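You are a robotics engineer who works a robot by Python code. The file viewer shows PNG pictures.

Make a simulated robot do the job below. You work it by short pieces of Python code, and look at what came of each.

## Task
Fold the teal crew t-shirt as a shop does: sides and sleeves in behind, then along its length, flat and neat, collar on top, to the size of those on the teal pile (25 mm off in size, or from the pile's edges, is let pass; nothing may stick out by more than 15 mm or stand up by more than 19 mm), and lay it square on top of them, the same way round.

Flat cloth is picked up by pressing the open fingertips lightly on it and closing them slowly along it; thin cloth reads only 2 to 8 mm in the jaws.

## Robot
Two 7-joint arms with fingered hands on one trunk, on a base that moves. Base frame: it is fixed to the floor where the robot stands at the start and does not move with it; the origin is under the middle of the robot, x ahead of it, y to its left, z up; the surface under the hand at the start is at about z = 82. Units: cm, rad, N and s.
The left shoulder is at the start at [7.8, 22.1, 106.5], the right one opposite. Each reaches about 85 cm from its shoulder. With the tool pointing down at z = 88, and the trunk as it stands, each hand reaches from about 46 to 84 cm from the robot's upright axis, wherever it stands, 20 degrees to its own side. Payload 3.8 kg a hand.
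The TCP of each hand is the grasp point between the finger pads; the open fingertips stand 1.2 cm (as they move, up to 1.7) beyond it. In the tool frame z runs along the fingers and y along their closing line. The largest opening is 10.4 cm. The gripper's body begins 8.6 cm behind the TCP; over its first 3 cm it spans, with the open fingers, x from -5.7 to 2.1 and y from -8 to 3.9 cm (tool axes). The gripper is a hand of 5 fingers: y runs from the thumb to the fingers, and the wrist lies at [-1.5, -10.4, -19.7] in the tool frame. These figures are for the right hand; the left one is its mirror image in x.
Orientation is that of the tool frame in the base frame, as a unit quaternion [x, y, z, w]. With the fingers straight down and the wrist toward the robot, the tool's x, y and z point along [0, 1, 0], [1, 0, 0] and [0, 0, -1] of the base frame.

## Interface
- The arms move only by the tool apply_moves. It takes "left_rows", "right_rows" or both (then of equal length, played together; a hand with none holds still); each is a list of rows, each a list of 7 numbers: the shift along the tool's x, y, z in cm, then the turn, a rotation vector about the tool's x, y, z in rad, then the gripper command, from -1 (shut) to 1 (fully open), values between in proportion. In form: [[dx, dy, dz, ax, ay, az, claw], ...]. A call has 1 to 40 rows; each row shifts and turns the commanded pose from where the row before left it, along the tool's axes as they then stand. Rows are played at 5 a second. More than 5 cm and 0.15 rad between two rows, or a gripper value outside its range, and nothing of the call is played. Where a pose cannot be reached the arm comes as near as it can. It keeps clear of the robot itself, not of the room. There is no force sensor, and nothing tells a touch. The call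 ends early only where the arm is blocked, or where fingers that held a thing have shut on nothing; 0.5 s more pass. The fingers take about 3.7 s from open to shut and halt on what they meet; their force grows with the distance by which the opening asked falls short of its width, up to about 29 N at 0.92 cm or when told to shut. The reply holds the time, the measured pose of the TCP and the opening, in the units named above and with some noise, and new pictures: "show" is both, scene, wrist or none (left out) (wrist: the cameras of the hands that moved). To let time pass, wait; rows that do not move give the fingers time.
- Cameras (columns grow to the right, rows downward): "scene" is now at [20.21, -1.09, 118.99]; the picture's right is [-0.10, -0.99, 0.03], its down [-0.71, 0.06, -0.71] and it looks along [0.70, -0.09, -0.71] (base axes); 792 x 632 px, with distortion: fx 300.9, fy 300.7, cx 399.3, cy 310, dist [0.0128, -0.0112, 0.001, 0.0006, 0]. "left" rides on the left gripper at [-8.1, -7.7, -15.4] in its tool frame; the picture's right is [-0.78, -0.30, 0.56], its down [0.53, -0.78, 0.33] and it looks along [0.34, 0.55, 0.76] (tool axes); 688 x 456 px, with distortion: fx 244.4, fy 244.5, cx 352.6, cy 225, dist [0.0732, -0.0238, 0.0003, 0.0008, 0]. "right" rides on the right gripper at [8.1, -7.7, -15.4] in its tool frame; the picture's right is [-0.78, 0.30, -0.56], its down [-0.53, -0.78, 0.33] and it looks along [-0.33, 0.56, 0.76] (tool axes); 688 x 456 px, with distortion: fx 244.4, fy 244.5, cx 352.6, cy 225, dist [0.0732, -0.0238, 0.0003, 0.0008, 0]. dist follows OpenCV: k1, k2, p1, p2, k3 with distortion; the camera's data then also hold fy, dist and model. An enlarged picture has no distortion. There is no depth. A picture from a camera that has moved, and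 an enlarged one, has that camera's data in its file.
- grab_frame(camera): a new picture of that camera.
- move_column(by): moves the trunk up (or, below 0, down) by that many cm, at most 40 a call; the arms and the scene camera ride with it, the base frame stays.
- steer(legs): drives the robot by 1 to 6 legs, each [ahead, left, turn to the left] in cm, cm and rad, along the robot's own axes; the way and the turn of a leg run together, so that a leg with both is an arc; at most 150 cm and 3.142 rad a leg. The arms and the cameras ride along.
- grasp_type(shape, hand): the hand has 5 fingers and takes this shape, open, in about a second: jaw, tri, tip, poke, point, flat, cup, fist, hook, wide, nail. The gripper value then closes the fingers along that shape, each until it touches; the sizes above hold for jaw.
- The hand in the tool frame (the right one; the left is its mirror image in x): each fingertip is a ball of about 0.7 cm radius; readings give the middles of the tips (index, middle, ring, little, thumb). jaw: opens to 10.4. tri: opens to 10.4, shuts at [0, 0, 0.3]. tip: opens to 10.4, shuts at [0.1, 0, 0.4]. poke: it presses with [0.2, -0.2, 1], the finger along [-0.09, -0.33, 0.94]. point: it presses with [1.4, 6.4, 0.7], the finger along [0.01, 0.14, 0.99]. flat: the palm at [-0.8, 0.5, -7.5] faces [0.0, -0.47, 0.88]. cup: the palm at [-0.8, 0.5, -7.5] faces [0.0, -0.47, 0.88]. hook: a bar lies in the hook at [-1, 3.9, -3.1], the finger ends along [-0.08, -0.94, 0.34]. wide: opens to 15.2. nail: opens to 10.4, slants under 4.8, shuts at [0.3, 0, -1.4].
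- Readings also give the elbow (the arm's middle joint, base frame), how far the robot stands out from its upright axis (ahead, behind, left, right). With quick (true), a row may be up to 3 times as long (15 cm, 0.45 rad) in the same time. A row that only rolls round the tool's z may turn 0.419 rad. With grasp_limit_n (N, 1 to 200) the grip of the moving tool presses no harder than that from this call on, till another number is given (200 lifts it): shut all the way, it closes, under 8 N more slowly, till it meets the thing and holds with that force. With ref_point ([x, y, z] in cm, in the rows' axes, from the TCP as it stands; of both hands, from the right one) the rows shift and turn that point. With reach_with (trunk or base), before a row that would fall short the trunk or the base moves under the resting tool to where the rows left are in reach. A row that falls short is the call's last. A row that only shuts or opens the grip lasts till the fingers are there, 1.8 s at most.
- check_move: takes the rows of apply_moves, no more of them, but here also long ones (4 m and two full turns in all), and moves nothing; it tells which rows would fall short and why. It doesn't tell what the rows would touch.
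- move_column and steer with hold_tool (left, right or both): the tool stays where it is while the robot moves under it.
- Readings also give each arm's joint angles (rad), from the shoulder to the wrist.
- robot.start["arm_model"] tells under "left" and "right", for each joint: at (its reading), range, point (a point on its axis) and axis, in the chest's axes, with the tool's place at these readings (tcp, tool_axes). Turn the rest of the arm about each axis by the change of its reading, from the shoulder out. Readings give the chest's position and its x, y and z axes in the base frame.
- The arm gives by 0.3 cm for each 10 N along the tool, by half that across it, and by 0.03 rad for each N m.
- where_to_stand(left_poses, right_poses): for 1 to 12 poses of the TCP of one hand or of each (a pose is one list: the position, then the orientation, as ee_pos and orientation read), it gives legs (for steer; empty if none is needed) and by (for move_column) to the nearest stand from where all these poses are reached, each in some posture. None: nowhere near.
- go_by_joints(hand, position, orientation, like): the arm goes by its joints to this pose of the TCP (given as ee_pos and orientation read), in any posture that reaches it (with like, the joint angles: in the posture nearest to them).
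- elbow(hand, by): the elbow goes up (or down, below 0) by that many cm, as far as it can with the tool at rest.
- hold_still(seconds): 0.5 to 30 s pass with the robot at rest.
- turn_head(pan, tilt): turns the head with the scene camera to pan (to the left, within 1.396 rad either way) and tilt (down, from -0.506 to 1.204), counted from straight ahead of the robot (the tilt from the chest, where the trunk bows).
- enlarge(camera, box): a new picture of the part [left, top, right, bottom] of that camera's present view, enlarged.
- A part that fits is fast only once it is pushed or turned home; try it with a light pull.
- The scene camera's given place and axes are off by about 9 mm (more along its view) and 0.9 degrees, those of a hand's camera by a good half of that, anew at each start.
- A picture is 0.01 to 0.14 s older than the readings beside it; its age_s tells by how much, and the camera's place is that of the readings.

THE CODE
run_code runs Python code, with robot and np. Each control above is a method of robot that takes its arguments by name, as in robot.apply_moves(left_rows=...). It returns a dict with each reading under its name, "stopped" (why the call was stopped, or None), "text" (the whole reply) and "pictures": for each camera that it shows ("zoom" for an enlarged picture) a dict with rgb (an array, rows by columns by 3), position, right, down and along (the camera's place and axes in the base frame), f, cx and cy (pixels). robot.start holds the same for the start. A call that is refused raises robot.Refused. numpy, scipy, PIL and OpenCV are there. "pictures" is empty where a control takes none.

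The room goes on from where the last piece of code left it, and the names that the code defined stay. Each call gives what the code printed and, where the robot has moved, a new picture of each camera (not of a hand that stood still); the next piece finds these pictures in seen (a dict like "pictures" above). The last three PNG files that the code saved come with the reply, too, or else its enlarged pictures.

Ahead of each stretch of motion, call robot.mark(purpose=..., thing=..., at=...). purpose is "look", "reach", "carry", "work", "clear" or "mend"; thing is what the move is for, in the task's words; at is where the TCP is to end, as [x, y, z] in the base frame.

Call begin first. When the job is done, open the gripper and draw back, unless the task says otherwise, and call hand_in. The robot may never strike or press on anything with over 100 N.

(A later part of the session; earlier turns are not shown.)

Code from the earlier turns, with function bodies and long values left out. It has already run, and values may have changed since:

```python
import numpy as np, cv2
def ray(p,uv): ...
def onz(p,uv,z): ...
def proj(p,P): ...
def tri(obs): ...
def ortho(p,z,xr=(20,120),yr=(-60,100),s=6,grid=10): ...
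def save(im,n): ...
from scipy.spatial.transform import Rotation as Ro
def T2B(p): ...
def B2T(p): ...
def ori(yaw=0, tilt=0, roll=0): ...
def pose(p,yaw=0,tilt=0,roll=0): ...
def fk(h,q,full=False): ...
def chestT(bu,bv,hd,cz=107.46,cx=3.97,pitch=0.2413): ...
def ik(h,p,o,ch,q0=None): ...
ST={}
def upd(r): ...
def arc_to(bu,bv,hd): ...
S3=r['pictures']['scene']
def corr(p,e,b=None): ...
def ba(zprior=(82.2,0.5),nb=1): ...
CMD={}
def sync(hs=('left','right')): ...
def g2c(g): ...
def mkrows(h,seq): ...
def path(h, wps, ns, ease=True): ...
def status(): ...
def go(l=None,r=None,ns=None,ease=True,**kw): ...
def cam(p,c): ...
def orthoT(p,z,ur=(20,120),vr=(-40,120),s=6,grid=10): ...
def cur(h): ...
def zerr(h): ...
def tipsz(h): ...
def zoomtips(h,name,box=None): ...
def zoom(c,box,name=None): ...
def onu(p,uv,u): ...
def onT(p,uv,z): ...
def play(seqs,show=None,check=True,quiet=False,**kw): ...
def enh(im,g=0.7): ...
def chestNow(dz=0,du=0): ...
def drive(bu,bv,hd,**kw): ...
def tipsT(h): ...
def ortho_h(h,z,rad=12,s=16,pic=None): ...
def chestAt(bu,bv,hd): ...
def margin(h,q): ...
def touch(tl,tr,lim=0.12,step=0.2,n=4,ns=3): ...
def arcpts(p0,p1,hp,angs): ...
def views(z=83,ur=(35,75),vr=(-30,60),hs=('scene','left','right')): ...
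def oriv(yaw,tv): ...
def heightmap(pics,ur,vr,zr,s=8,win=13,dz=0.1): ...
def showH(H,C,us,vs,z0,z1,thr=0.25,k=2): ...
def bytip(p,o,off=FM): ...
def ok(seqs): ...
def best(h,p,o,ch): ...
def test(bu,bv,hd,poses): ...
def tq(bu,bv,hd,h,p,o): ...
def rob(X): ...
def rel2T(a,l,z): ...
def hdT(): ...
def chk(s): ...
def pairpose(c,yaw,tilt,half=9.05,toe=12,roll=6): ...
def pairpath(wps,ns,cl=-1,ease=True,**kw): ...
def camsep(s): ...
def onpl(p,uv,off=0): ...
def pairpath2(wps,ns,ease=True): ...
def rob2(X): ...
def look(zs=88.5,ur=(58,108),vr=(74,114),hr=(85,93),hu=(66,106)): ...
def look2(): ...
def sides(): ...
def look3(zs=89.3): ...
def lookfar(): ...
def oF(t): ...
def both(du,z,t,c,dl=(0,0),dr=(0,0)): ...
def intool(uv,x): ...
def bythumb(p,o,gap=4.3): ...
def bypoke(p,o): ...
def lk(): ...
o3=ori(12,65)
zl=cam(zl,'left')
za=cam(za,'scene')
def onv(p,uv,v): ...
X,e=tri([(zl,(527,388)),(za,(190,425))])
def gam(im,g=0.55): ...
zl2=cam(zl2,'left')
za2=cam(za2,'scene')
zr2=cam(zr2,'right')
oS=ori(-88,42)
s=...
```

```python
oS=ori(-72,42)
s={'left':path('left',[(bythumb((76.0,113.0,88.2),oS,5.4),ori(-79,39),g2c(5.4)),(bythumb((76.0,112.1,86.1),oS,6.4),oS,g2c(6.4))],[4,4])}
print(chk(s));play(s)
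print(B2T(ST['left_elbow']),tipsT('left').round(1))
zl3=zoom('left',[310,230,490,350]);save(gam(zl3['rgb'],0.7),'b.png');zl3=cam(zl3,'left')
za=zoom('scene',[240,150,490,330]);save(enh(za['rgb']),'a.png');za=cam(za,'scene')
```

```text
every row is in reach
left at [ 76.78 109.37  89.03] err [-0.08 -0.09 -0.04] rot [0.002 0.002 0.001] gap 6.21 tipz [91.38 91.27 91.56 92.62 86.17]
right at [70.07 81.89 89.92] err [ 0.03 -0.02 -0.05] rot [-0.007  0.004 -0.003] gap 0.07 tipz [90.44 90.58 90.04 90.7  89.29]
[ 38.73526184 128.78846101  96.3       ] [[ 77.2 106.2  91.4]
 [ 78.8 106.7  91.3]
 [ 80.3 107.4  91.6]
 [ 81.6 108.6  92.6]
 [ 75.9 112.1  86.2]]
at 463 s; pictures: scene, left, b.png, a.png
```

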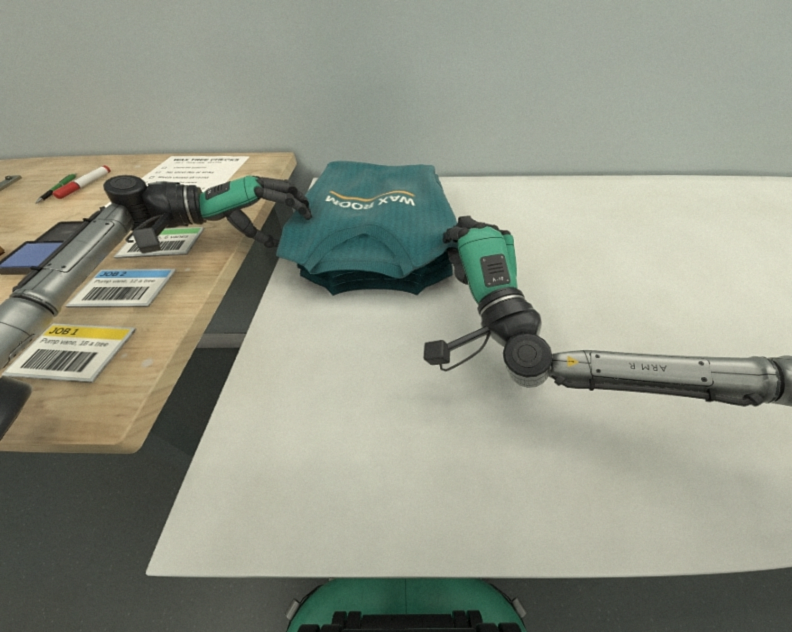

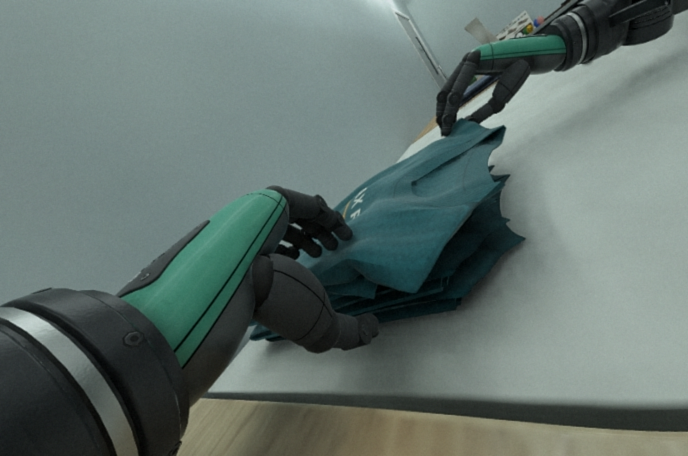

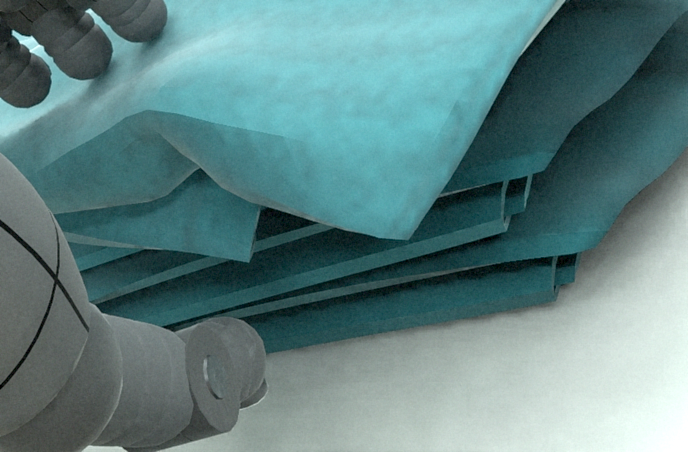

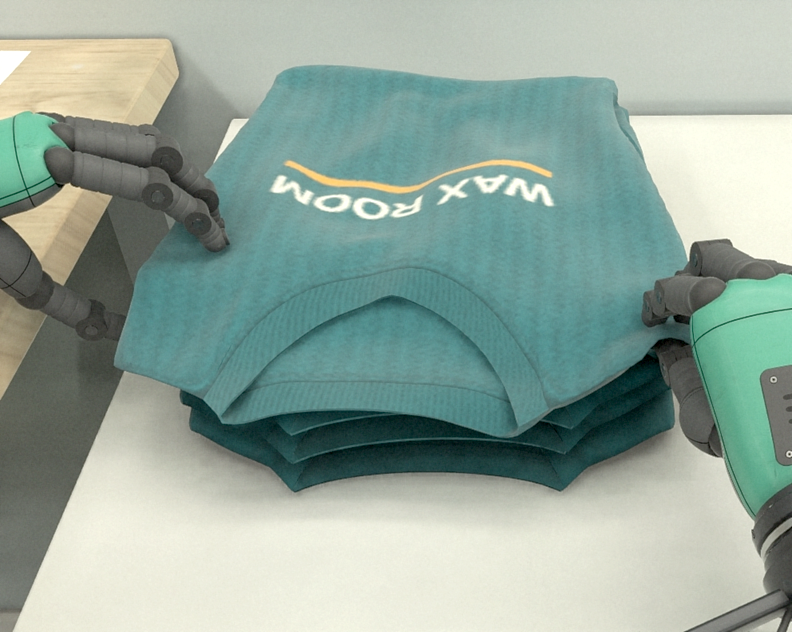

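```python
for n,a,b in [('hem corner',(181,349),(249,261)),('hem top',(188,259),(260,208)),('shoulder',(440,268),(409,239)),('kink',(70,163),(152,110)),('under kink',(108,228),(200,168)),('pile1 corner',(483,250),(506,231)),('pile3 corner',(541,326),(554,300))]:
    X,e=tri([(zl2,a),(zl3,b)]);print(n,B2T(X).round(2),e)
print(B2T(zl2['position']),B2T(zl3['position']))
```

```text
hem corner [ 76.37 109.45  86.06] [np.float64(0.0), np.float64(0.0)]
hem top [ 75.5  109.01  87.03] [np.float64(0.12), np.float64(0.12)]
shoulder [ 71.54 111.22  86.84] [np.float64(0.01), np.float64(0.01)]
kink [ 75.31 109.94  90.21] [np.float64(0.0), np.float64(0.0)]
under kink [ 76.15 109.    88.28] [np.float64(0.05), np.float64(0.05)]
pile1 corner [ 71.97 107.87  83.92] [np.float64(0.0), np.float64(0.0)]
pile3 corner [ 72.01 107.93  82.08] [np.float64(0.01), np.float64(0.01)]
[ 66.30231833 125.97626623  99.49180542] [ 63.53004012 122.34265478  95.20038568]
at 463 s; pictures: none, as the robot has not moved
```

```python
W=[((77.1,110.3,85.5),6.6),((77.2,109.55,85.8),6.6),((77.2,109.35,87.6),4.1),((77.2,108.9,88.6),2.4),((77.2,108.4,89.1),0.0),((77.2,108.4,89.1),0.0)]
s={'left':path('left',[(bythumb(p,oS,g),oS,g2c(g)) for p,g in W],[3,2,5,4,5,2],ease=False)}
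print(chk(s));play(s)
print(B2T(ST['left_elbow']),tipsT('left').round(1))
zl3=zoom('left',[300,190,510,330]);save(gam(zl3['rgb'],0.7),'b.png');zl3=cam(zl3,'left')
za=zoom('scene',[240,150,490,330]);save(enh(za['rgb']),'a.png');za=cam(za,'scene')
```

```text
every row is in reach
left at [ 77.31 107.98  89.95] err [-0.02 -0.05  0.02] rot [0.002 0.002 0.001] gap 0.76 tipz [90.58 90.42 90.44 91.43 89.81]
right at [70.07 81.88 89.92] err [ 0.02 -0.03 -0.05] rot [-0.007  0.004 -0.003] gap 0.07 tipz [90.44 90.58 90.04 90.7  89.29]
[ 39.3086716  128.47318139  96.59      ] [[ 76.7 106.5  90.6]
 [ 78.8 107.2  90.4]
 [ 80.2 108.1  90.4]
 [ 81.4 109.5  91.4]
 [ 76.9 108.1  89.8]]
at 469 s; pictures: scene, left, b.png, a.png
```

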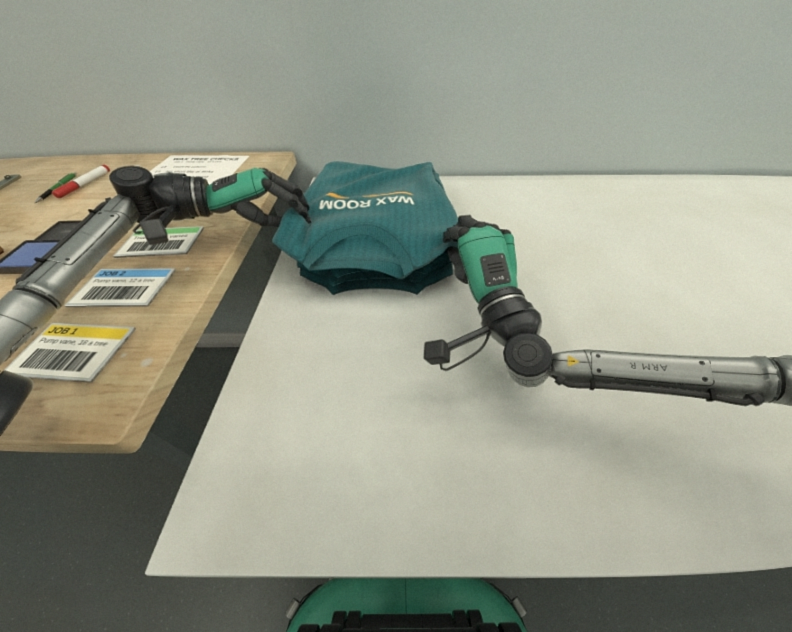

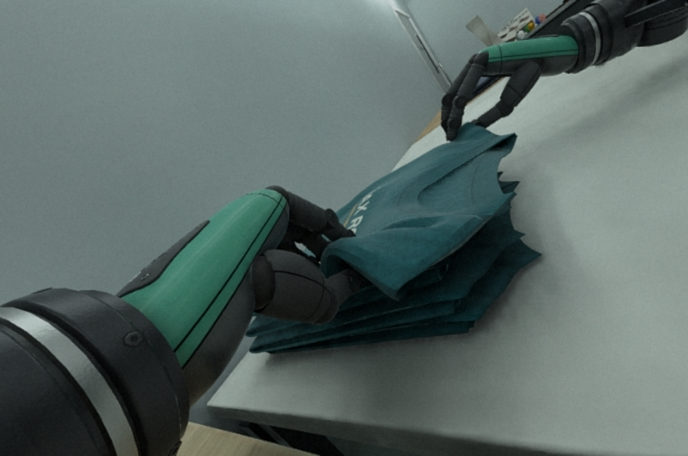

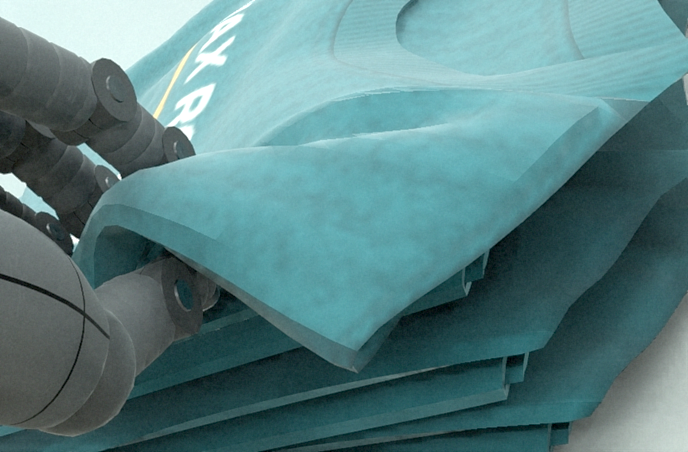

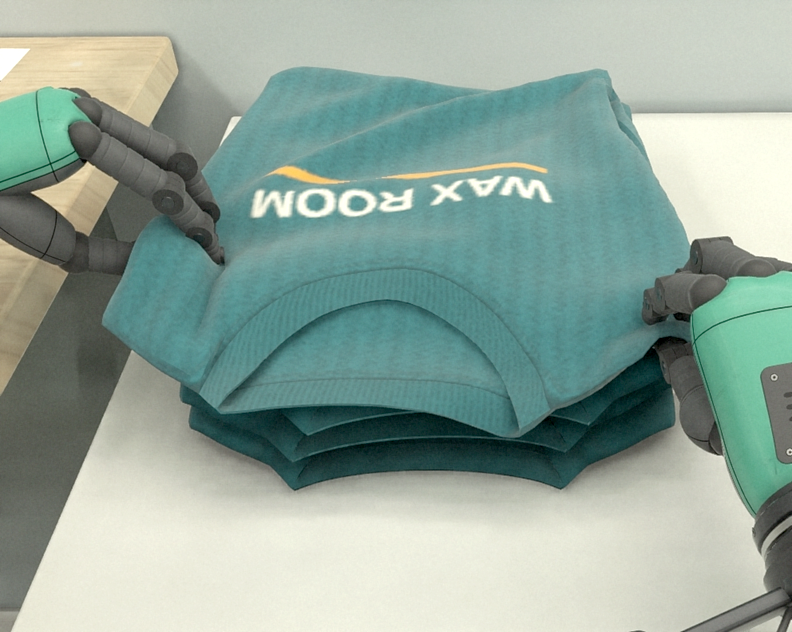

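```python
def snap(zs=89.6):
    z=cam(zoom('scene',[240,140,490,330]),'scene');return z,orthoT(z,zs,(60,106),(72,116),16,2)
S0,O0=snap()
pR=cur('right') if False else B2T(CMD['right']['p']);pL=B2T(CMD['left']['p'])
def rollR(a): return o3*Ro.from_euler('z',a,degrees=True)
robot.mark(purpose='work',thing='right side fold of the teal t-shirt: roll it under',at=T2B(pR+[-0.6,-4.4,-0.5]).tolist())
s={'left':path('left',[(pL+[0,-2.6,0.15],oS,-1)],[8]),'right':path('right',[(pR+[-0.4,-2.4,-0.1],rollR(28),-1)],[8])}
print(chk(s),B2T(rollR(28).apply([0,1,0])).round(2));play(s)
S1,O1=snap();save(np.hstack([enh(O0),enh(O1)]),'v.png');save(enh(S1['rgb']),'a.png')
zr=zoom('right',[240,200,420,340]);save(gam(zr['rgb'],0.7),'b.png')
```

```text
every row is in reach [ 0.46 -0.38  0.8 ]
left at [ 77.32 105.37  90.07] err [-0.   -0.06 -0.01] rot [0.002 0.002 0.001] gap 0.71 tipz [90.67 90.52 90.51 91.55 89.88]
right at [69.67 79.53 89.84] err [ 0.03  0.02 -0.03] rot [ 0.002 -0.003 -0.001] gap 0.07 tipz [90.5  89.94 88.77 88.7  89.27]
at 472 s; pictures: scene, right, left, v.png, a.png, b.png
```

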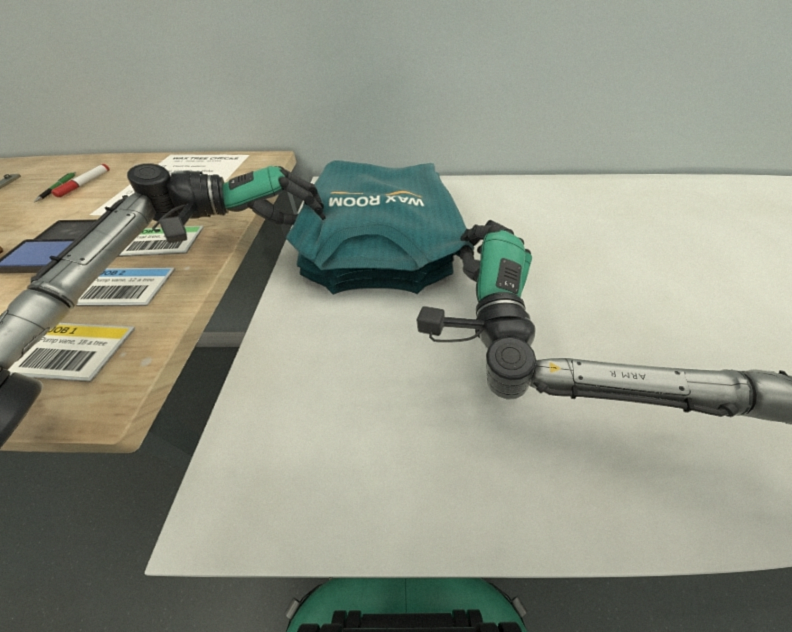

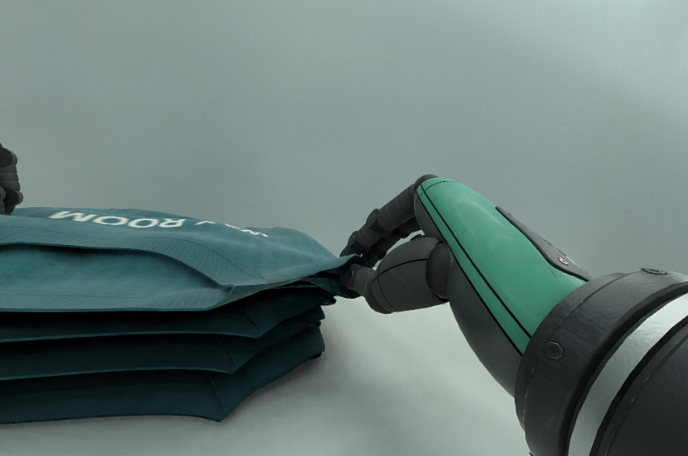

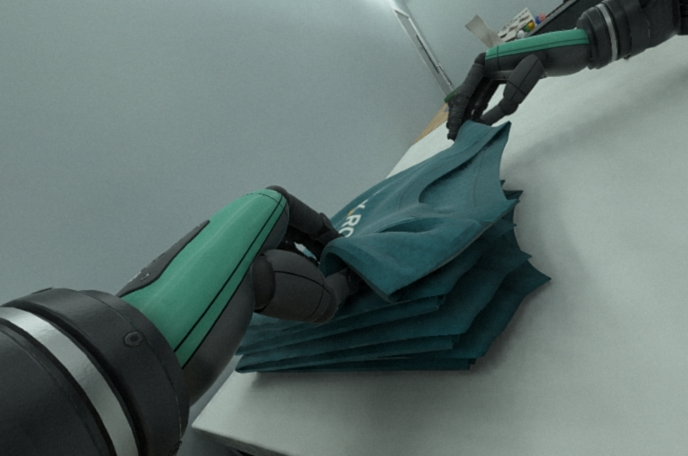

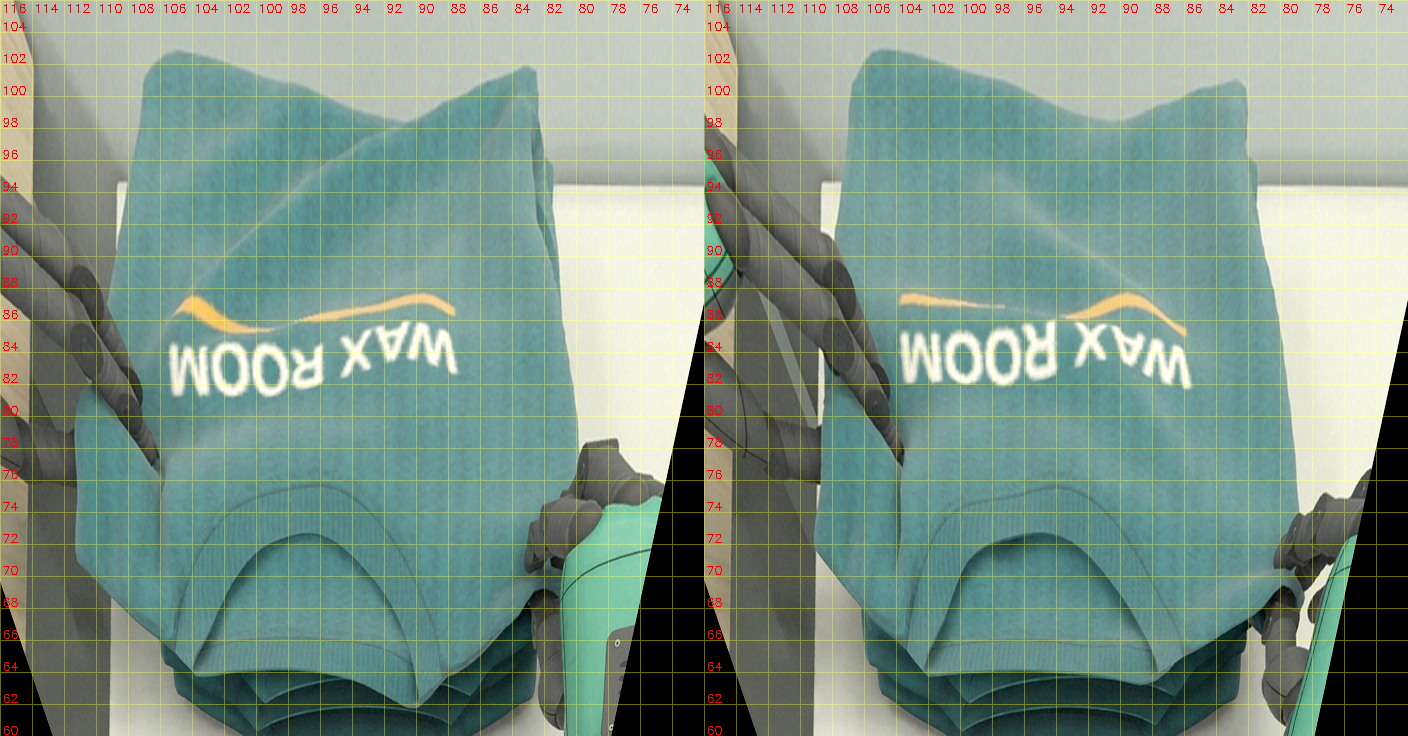

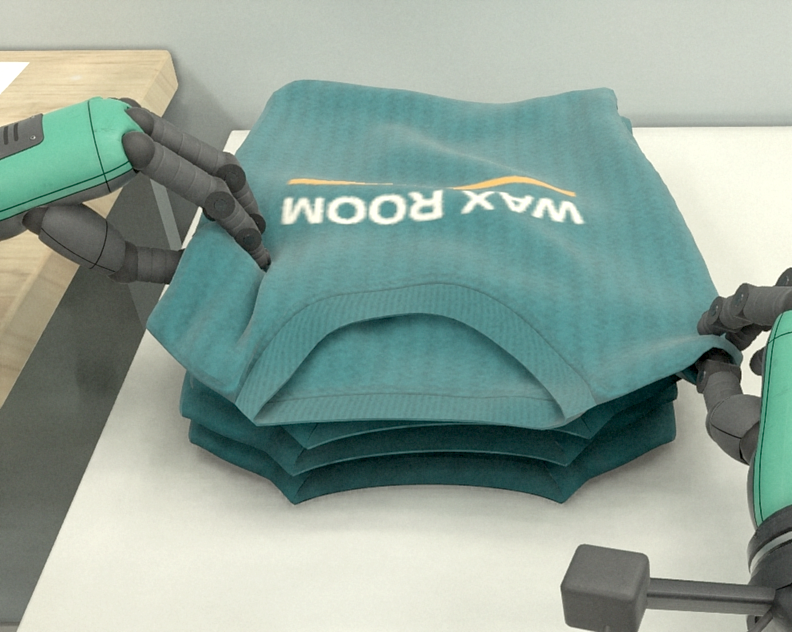

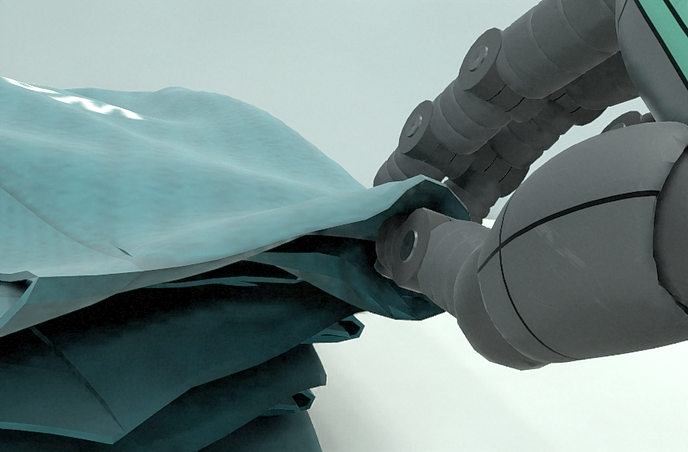

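```python
s={'left':path('left',[(pL+[0,-4.9,0.2],oS,-1)],[9]),'right':path('right',[(pR+[-0.6,-4.4,-0.5],rollR(66),-1)],[9])}
print(chk(s));play(s)
S2,O2=snap();save(np.hstack([enh(O1),enh(O2)]),'v.png');save(enh(S2['rgb']),'a.png')
zr=zoom('right',[220,180,430,360]);save(gam(zr['rgb'],0.7),'b.png')
print(tipsT('right').round(1),B2T(ST['right_elbow']))
```

```text
every row is in reach
left at [ 77.35 103.09  90.13] err [ 0.03 -0.03  0.  ] rot [0.002 0.002 0.001] gap 0.71 tipz [90.73 90.58 90.57 91.61 89.94]
right at [69.51 77.54 89.41] err [ 0.07  0.03 -0.06] rot [-0.004  0.004  0.003] gap 0.07 tipz [89.94 88.63 87.2  86.44 89.04]
[[70.3 77.2 89.9]
 [69.9 76.3 88.6]
 [68.7 76.1 87.2]
 [67.3 75.  86.4]
 [69.4 78.  89. ]] [36.98959044 50.93920199 93.78      ]
at 474 s; pictures: scene, right, left, v.png, a.png, b.png
```

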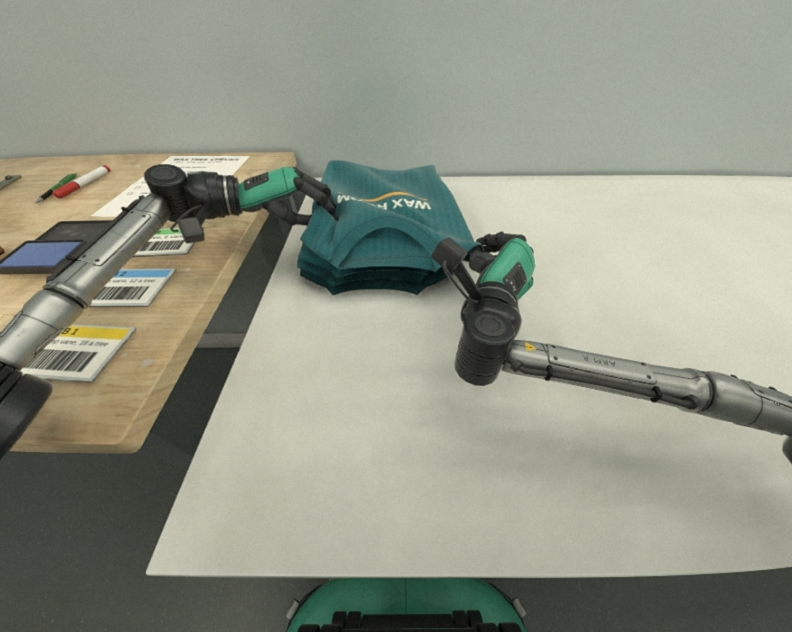

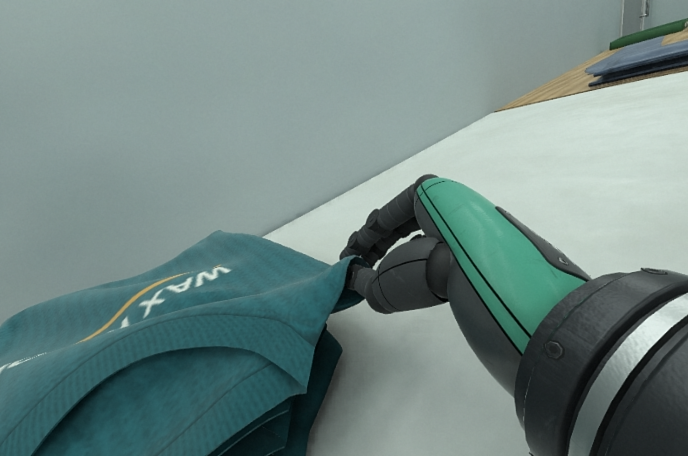

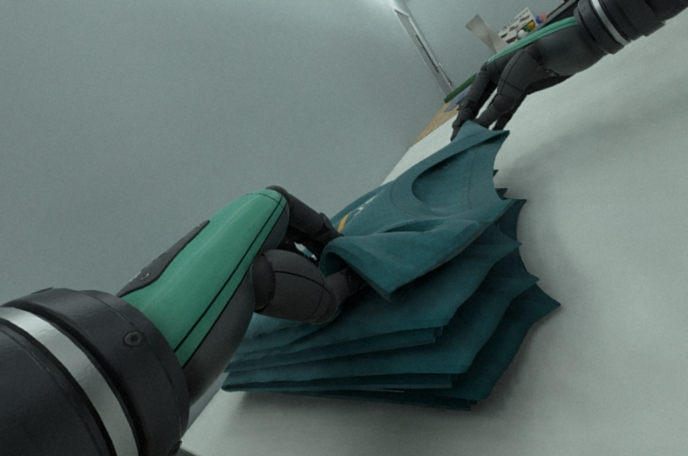

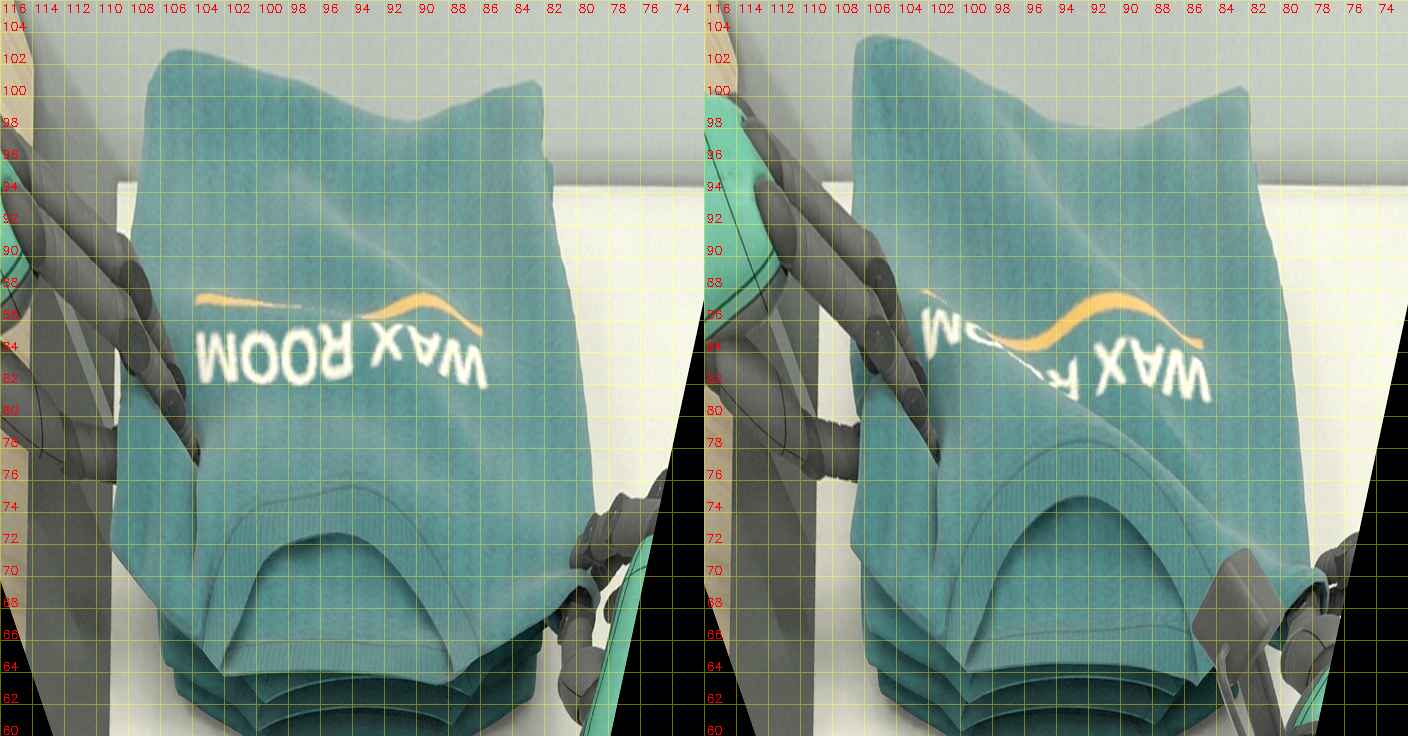

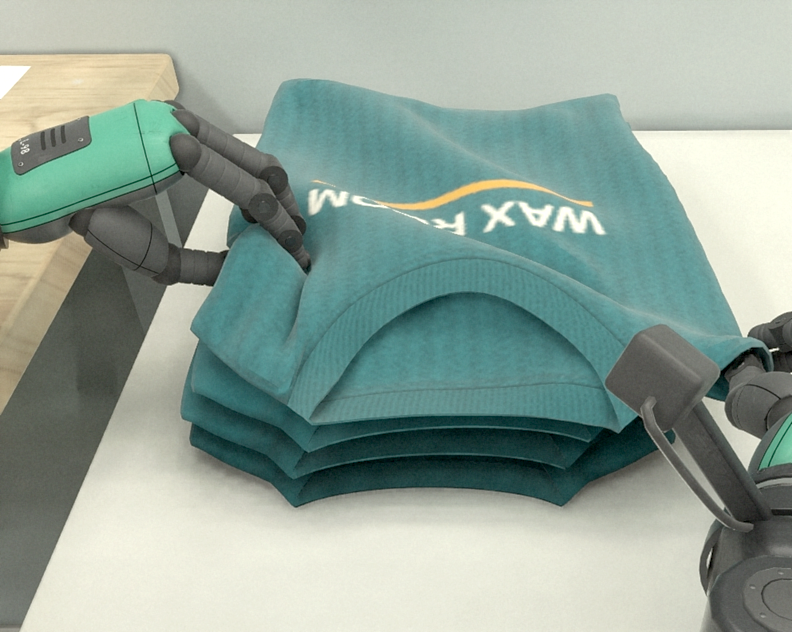

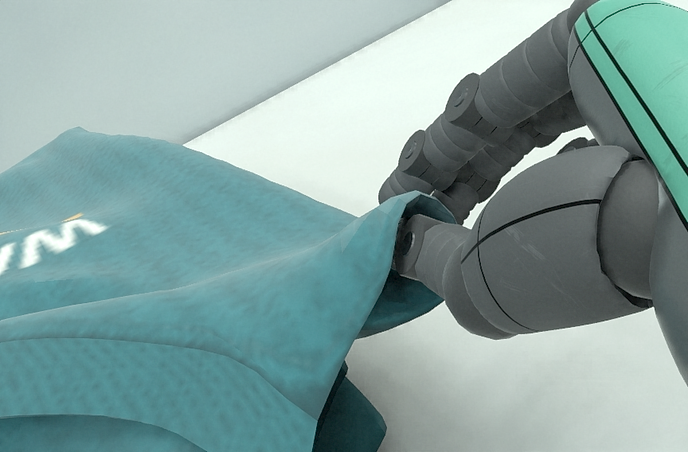

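```python
o4=rollR(66);th=tipsT('right')[4]
oR=ori(65,42)
robot.mark(purpose='reach',thing='right side fold of the teal t-shirt',at=T2B(bythumb((76.3,75.6,87.2),oR,5.4)).tolist())
s={'right':path('right',[(bythumb(th+[0,0.1,-0.1],o4,2.4),o4,g2c(2.4)),(bythumb(th+[-3.6,0.3,0.2],o4,2.6),o4,g2c(2.6))],[6,5],ease=False)}
print(chk(s));play(s,quiet=True)
s={'right':path('right',[((65.5,73.5,91),o3*Ro.from_euler('z',35,degrees=True),g2c(3.6)),((71,72.5,91),ori(50,46),g2c(5)),(bythumb((76.2,75.4,87.2),oR,5.4),oR,g2c(5.4))],[5,6,6])}
print(chk(s));play(s)
S3,O3=snap();save(np.hstack([enh(O2),enh(O3)]),'v.png');save(enh(S3['rgb']),'a.png')
zr=zoom('right',[180,190,420,350]);save(gam(zr['rgb'],0.7),'b.png');zr=cam(zr,'right')
print(tipsT('right').round(1),B2T(ST['right_elbow']))
```

```text
every row is in reach
every row is in reach
Traceback (most recent call last):
  File "code192", line 7, in <module>
    print(chk(s));play(s)
                  ~~~~^^^
  File "code19", line 10, in play
    r=upd(robot.apply_moves(**args,**kw))
          ~~~~~~~~~~~~~~~~~^^^^^^^^^^^^^
Refused: row 6 steps farther than a row can; nothing moved
at 477 s; pictures: scene, right
```

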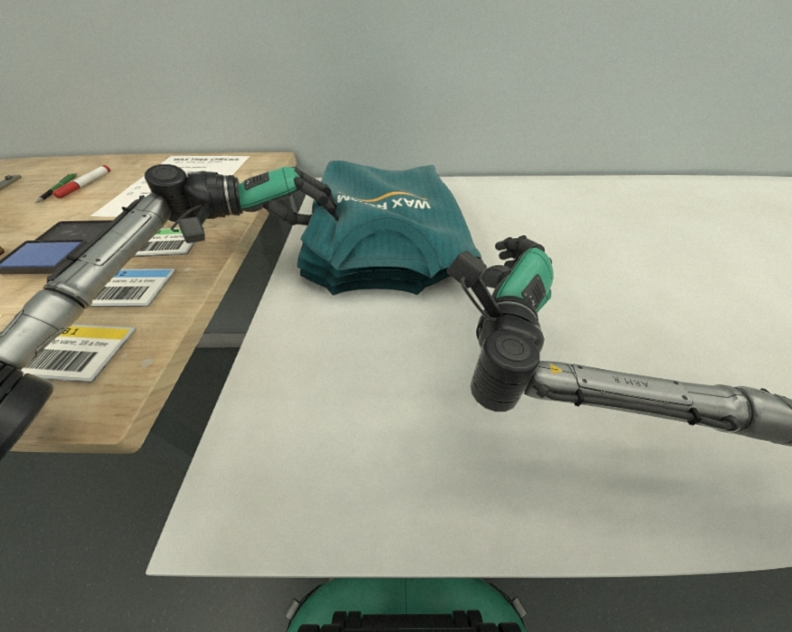

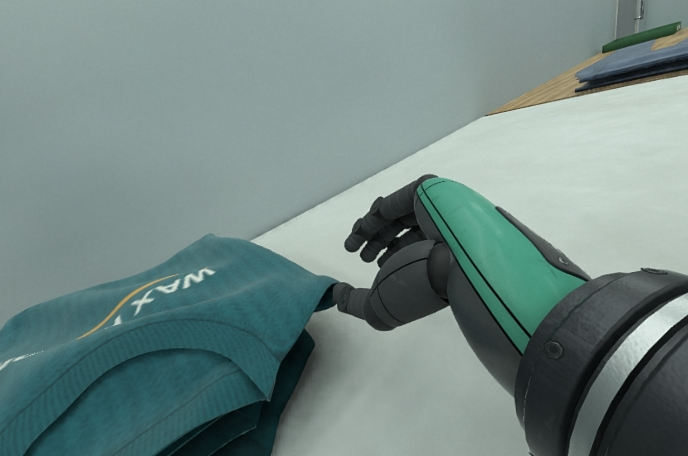

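```python
zr=zoom('right',[270,250,390,330]);save(gam(zr['rgb'],0.7),'b.png');zr=cam(zr,'right')
zl=zoom('left',[420,90,560,190]);save(gam(zl['rgb'],0.7),'c.png');zl=cam(zl,'left')
S3,O3=snap();save(enh(S3['rgb']),'a.png');status();print(tipsT('right').round(1))
```

```text
left at [ 77.35 103.07  90.15] err [ 0.03 -0.05  0.02] rot [0.002 0.002 0.001] gap 0.71 tipz [90.76 90.6  90.59 91.63 89.96]
right at [66.23 76.37 90.16] err [-0.03 -0.04 -0.02] rot [-0.004  0.004  0.003] gap 2.62 tipz [91.17 89.79 88.61 87.98 89.19]
[[67.5 75.  91.2]
 [67.  74.1 89.8]
 [66.1 73.3 88.6]
 [64.7 72.3 88. ]
 [65.7 78.2 89.2]]
at 477 s; pictures: b.png, c.png, a.png
```

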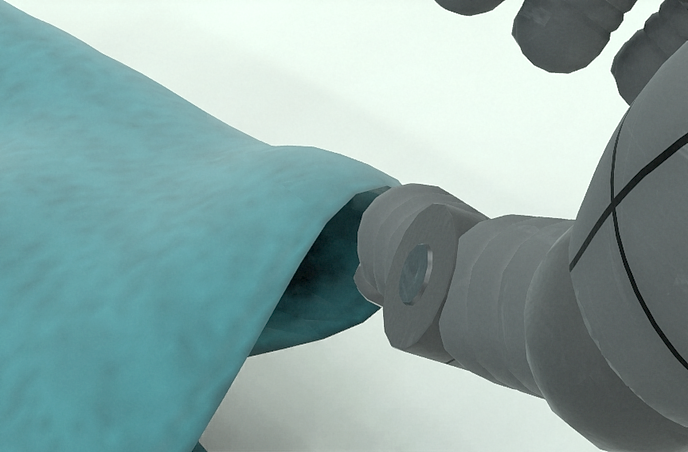

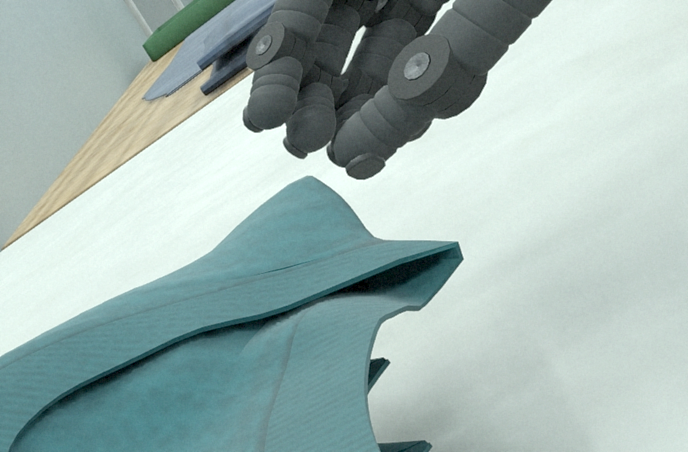

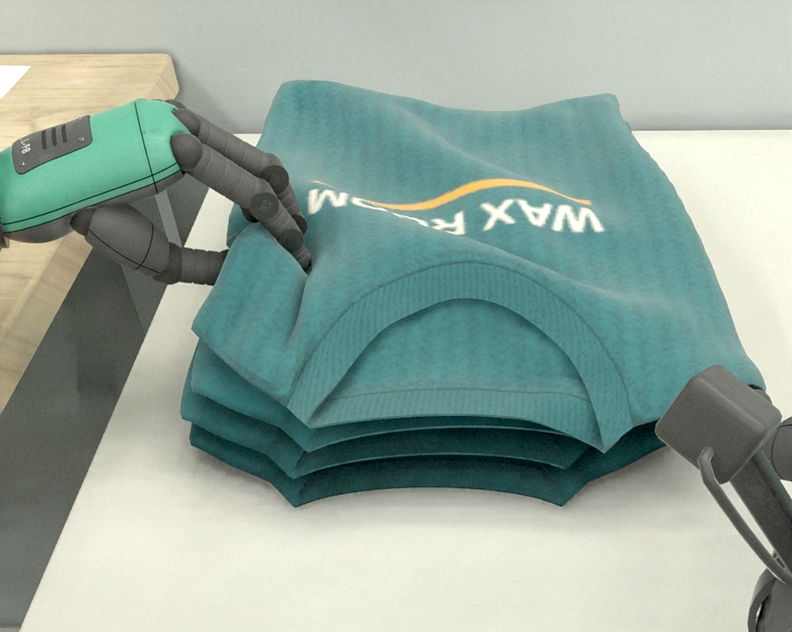

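```python
s={'right':path('right',[((65.5,73.0,91),o3*Ro.from_euler('z',35,degrees=True),g2c(3.6)),((71,72.5,91),ori(50,46),g2c(5)),(bythumb((76.2,75.4,87.2),oR,5.4),oR,g2c(5.4))],[6,9,5])}
print(chk(s));play(s)
S3,O3=snap();save(np.hstack([enh(O2),enh(O3)]),'v.png');save(enh(S3['rgb']),'a.png')
zr=zoom('right',[180,190,420,350]);save(gam(zr['rgb'],0.7),'b.png');zr=cam(zr,'right')
print(tipsT('right').round(1),B2T(ST['right_elbow']))
```

```text
every row is in reach
left at [ 77.37 103.08  90.14] err [ 0.04 -0.04  0.01] rot [0.002 0.002 0.001] gap 0.71 tipz [90.74 90.59 90.58 91.62 89.95]
right at [77.22 77.6  89.77] err [-0.    0.02 -0.07] rot [-0.    -0.001  0.002] gap 5.24 tipz [91.66 91.79 92.03 93.18 87.32]
[[77.8 80.3 91.7]
 [79.4 79.6 91.8]
 [80.8 78.7 92. ]
 [82.  77.6 93.2]
 [76.2 75.5 87.3]] [37.62327031 52.49832027 92.71      ]
at 483 s; pictures: scene, right, v.png, a.png, b.png
```

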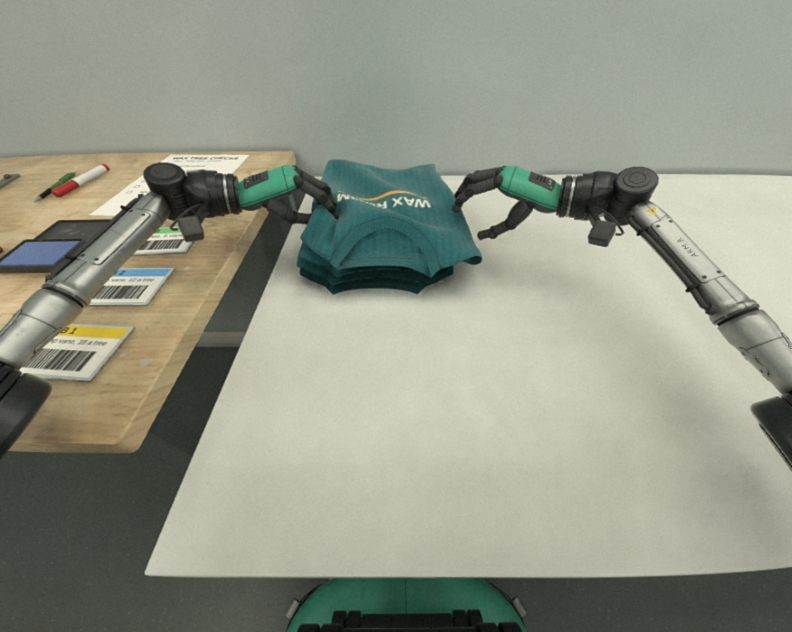

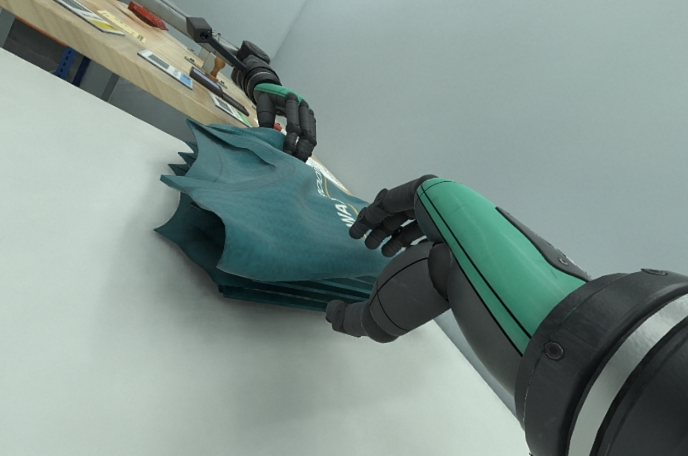

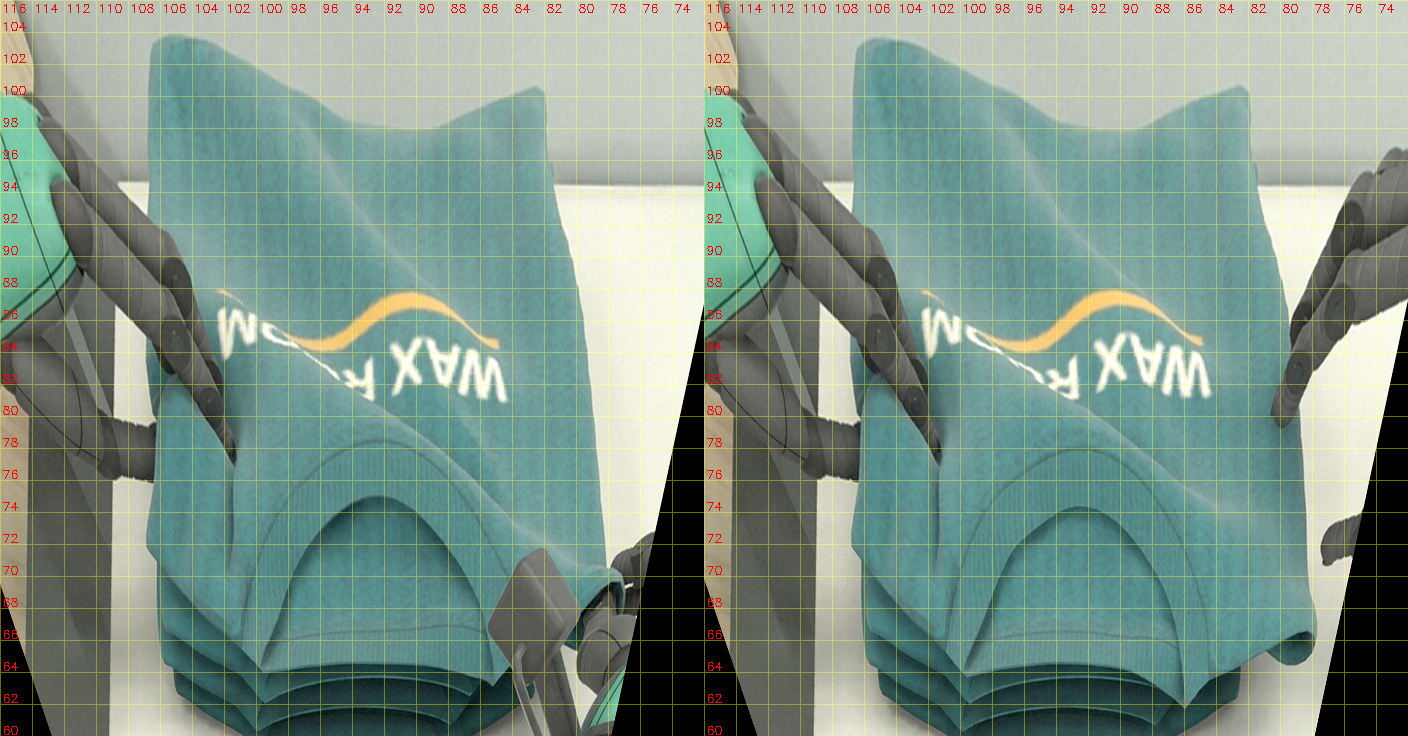

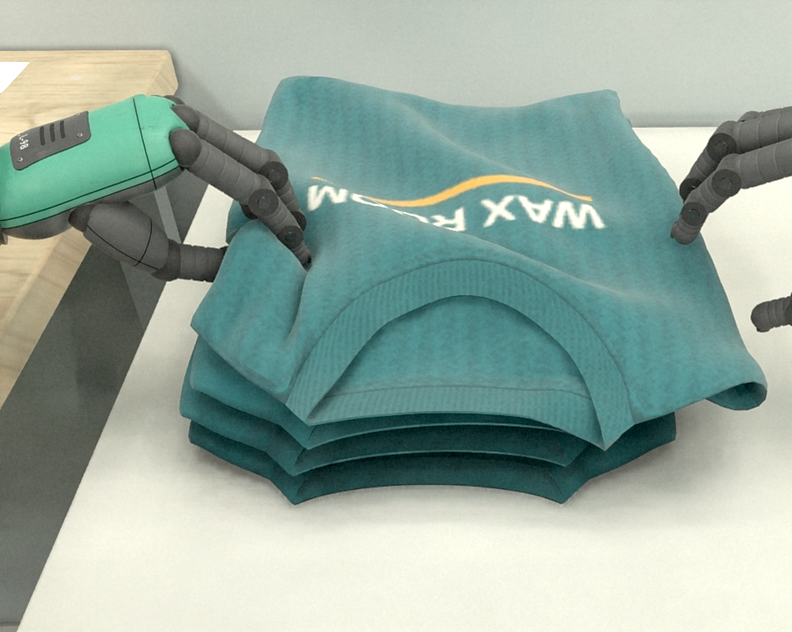

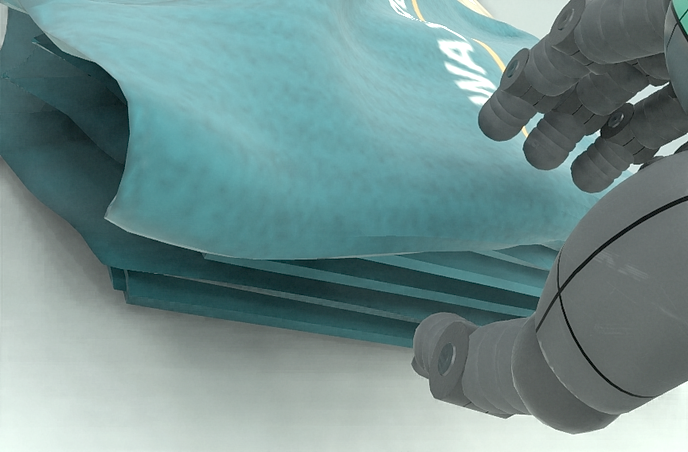

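```python
for uv in [(107,217),(260,259),(340,257),(420,252),(520,243)]: print(uv,[onv(zr,uv,v).tolist() for v in (77.3,78,78.7)])
X,e=tri([(zr,(107,217)),(S3,(755,407))]);print(B2T(X).round(2),e)
```

```text
(107, 217) [[67.98, 77.3, 87.3], [68.3, 78.0, 86.76], [68.62, 78.7, 86.23]]
(260, 259) [[71.4, 77.3, 87.08], [71.93, 78.0, 86.53], [72.47, 78.7, 85.99]]
(340, 257) [[73.25, 77.3, 87.61], [73.9, 78.0, 87.1], [74.55, 78.7, 86.58]]
(420, 252) [[75.33, 77.3, 88.32], [76.11, 78.0, 87.85], [76.89, 78.7, 87.38]]
(520, 243) [[78.35, 77.3, 89.45], [79.32, 78.0, 89.05], [80.29, 78.7, 88.66]]
[68.   77.52 87.01] [np.float64(0.14), np.float64(0.14)]
at 483 s; pictures: none, as the robot has not moved
```

```python
W=[((75.0,76.8,85.9),6.3),((75.3,78.9,86.0),6.3),((75.4,79.3,87.9),4.0),((75.4,79.5,88.9),2.2),((75.5,79.8,89.1),0.0),((75.5,79.8,89.1),0.0)]
s={'right':path('right',[(bythumb(p,oR,g),oR,g2c(g)) for p,g in W],[3,3,5,4,4,2],ease=False)}
print(chk(s));play(s)
S4,O4=snap();save(np.hstack([enh(O3),enh(O4)]),'v.png');save(enh(S4['rgb']),'a.png')
zr=zoom('right',[180,170,420,330]);save(gam(zr['rgb'],0.7),'b.png');zr=cam(zr,'right')
print(tipsT('right').round(1),B2T(ST['right_elbow']))
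```

```text
every row is in reach
left at [ 77.36 103.09  90.14] err [ 0.04 -0.03  0.01] rot [0.002 0.002 0.001] gap 0.71 tipz [90.74 90.59 90.58 91.62 89.95]
right at [75.72 80.2  89.87] err [ 0.05  0.04 -0.06] rot [ 0.001 -0.002  0.   ] gap 0.69 tipz [90.31 90.22 90.4  91.25 89.54]
[[75.4 81.4 90.3]
 [77.1 80.7 90.2]
 [78.6 79.6 90.4]
 [79.5 78.2 91.3]
 [75.4 79.9 89.5]] [36.88588388 51.97806913 92.09      ]
at 487 s; pictures: scene, right, v.png, a.png, b.png
```

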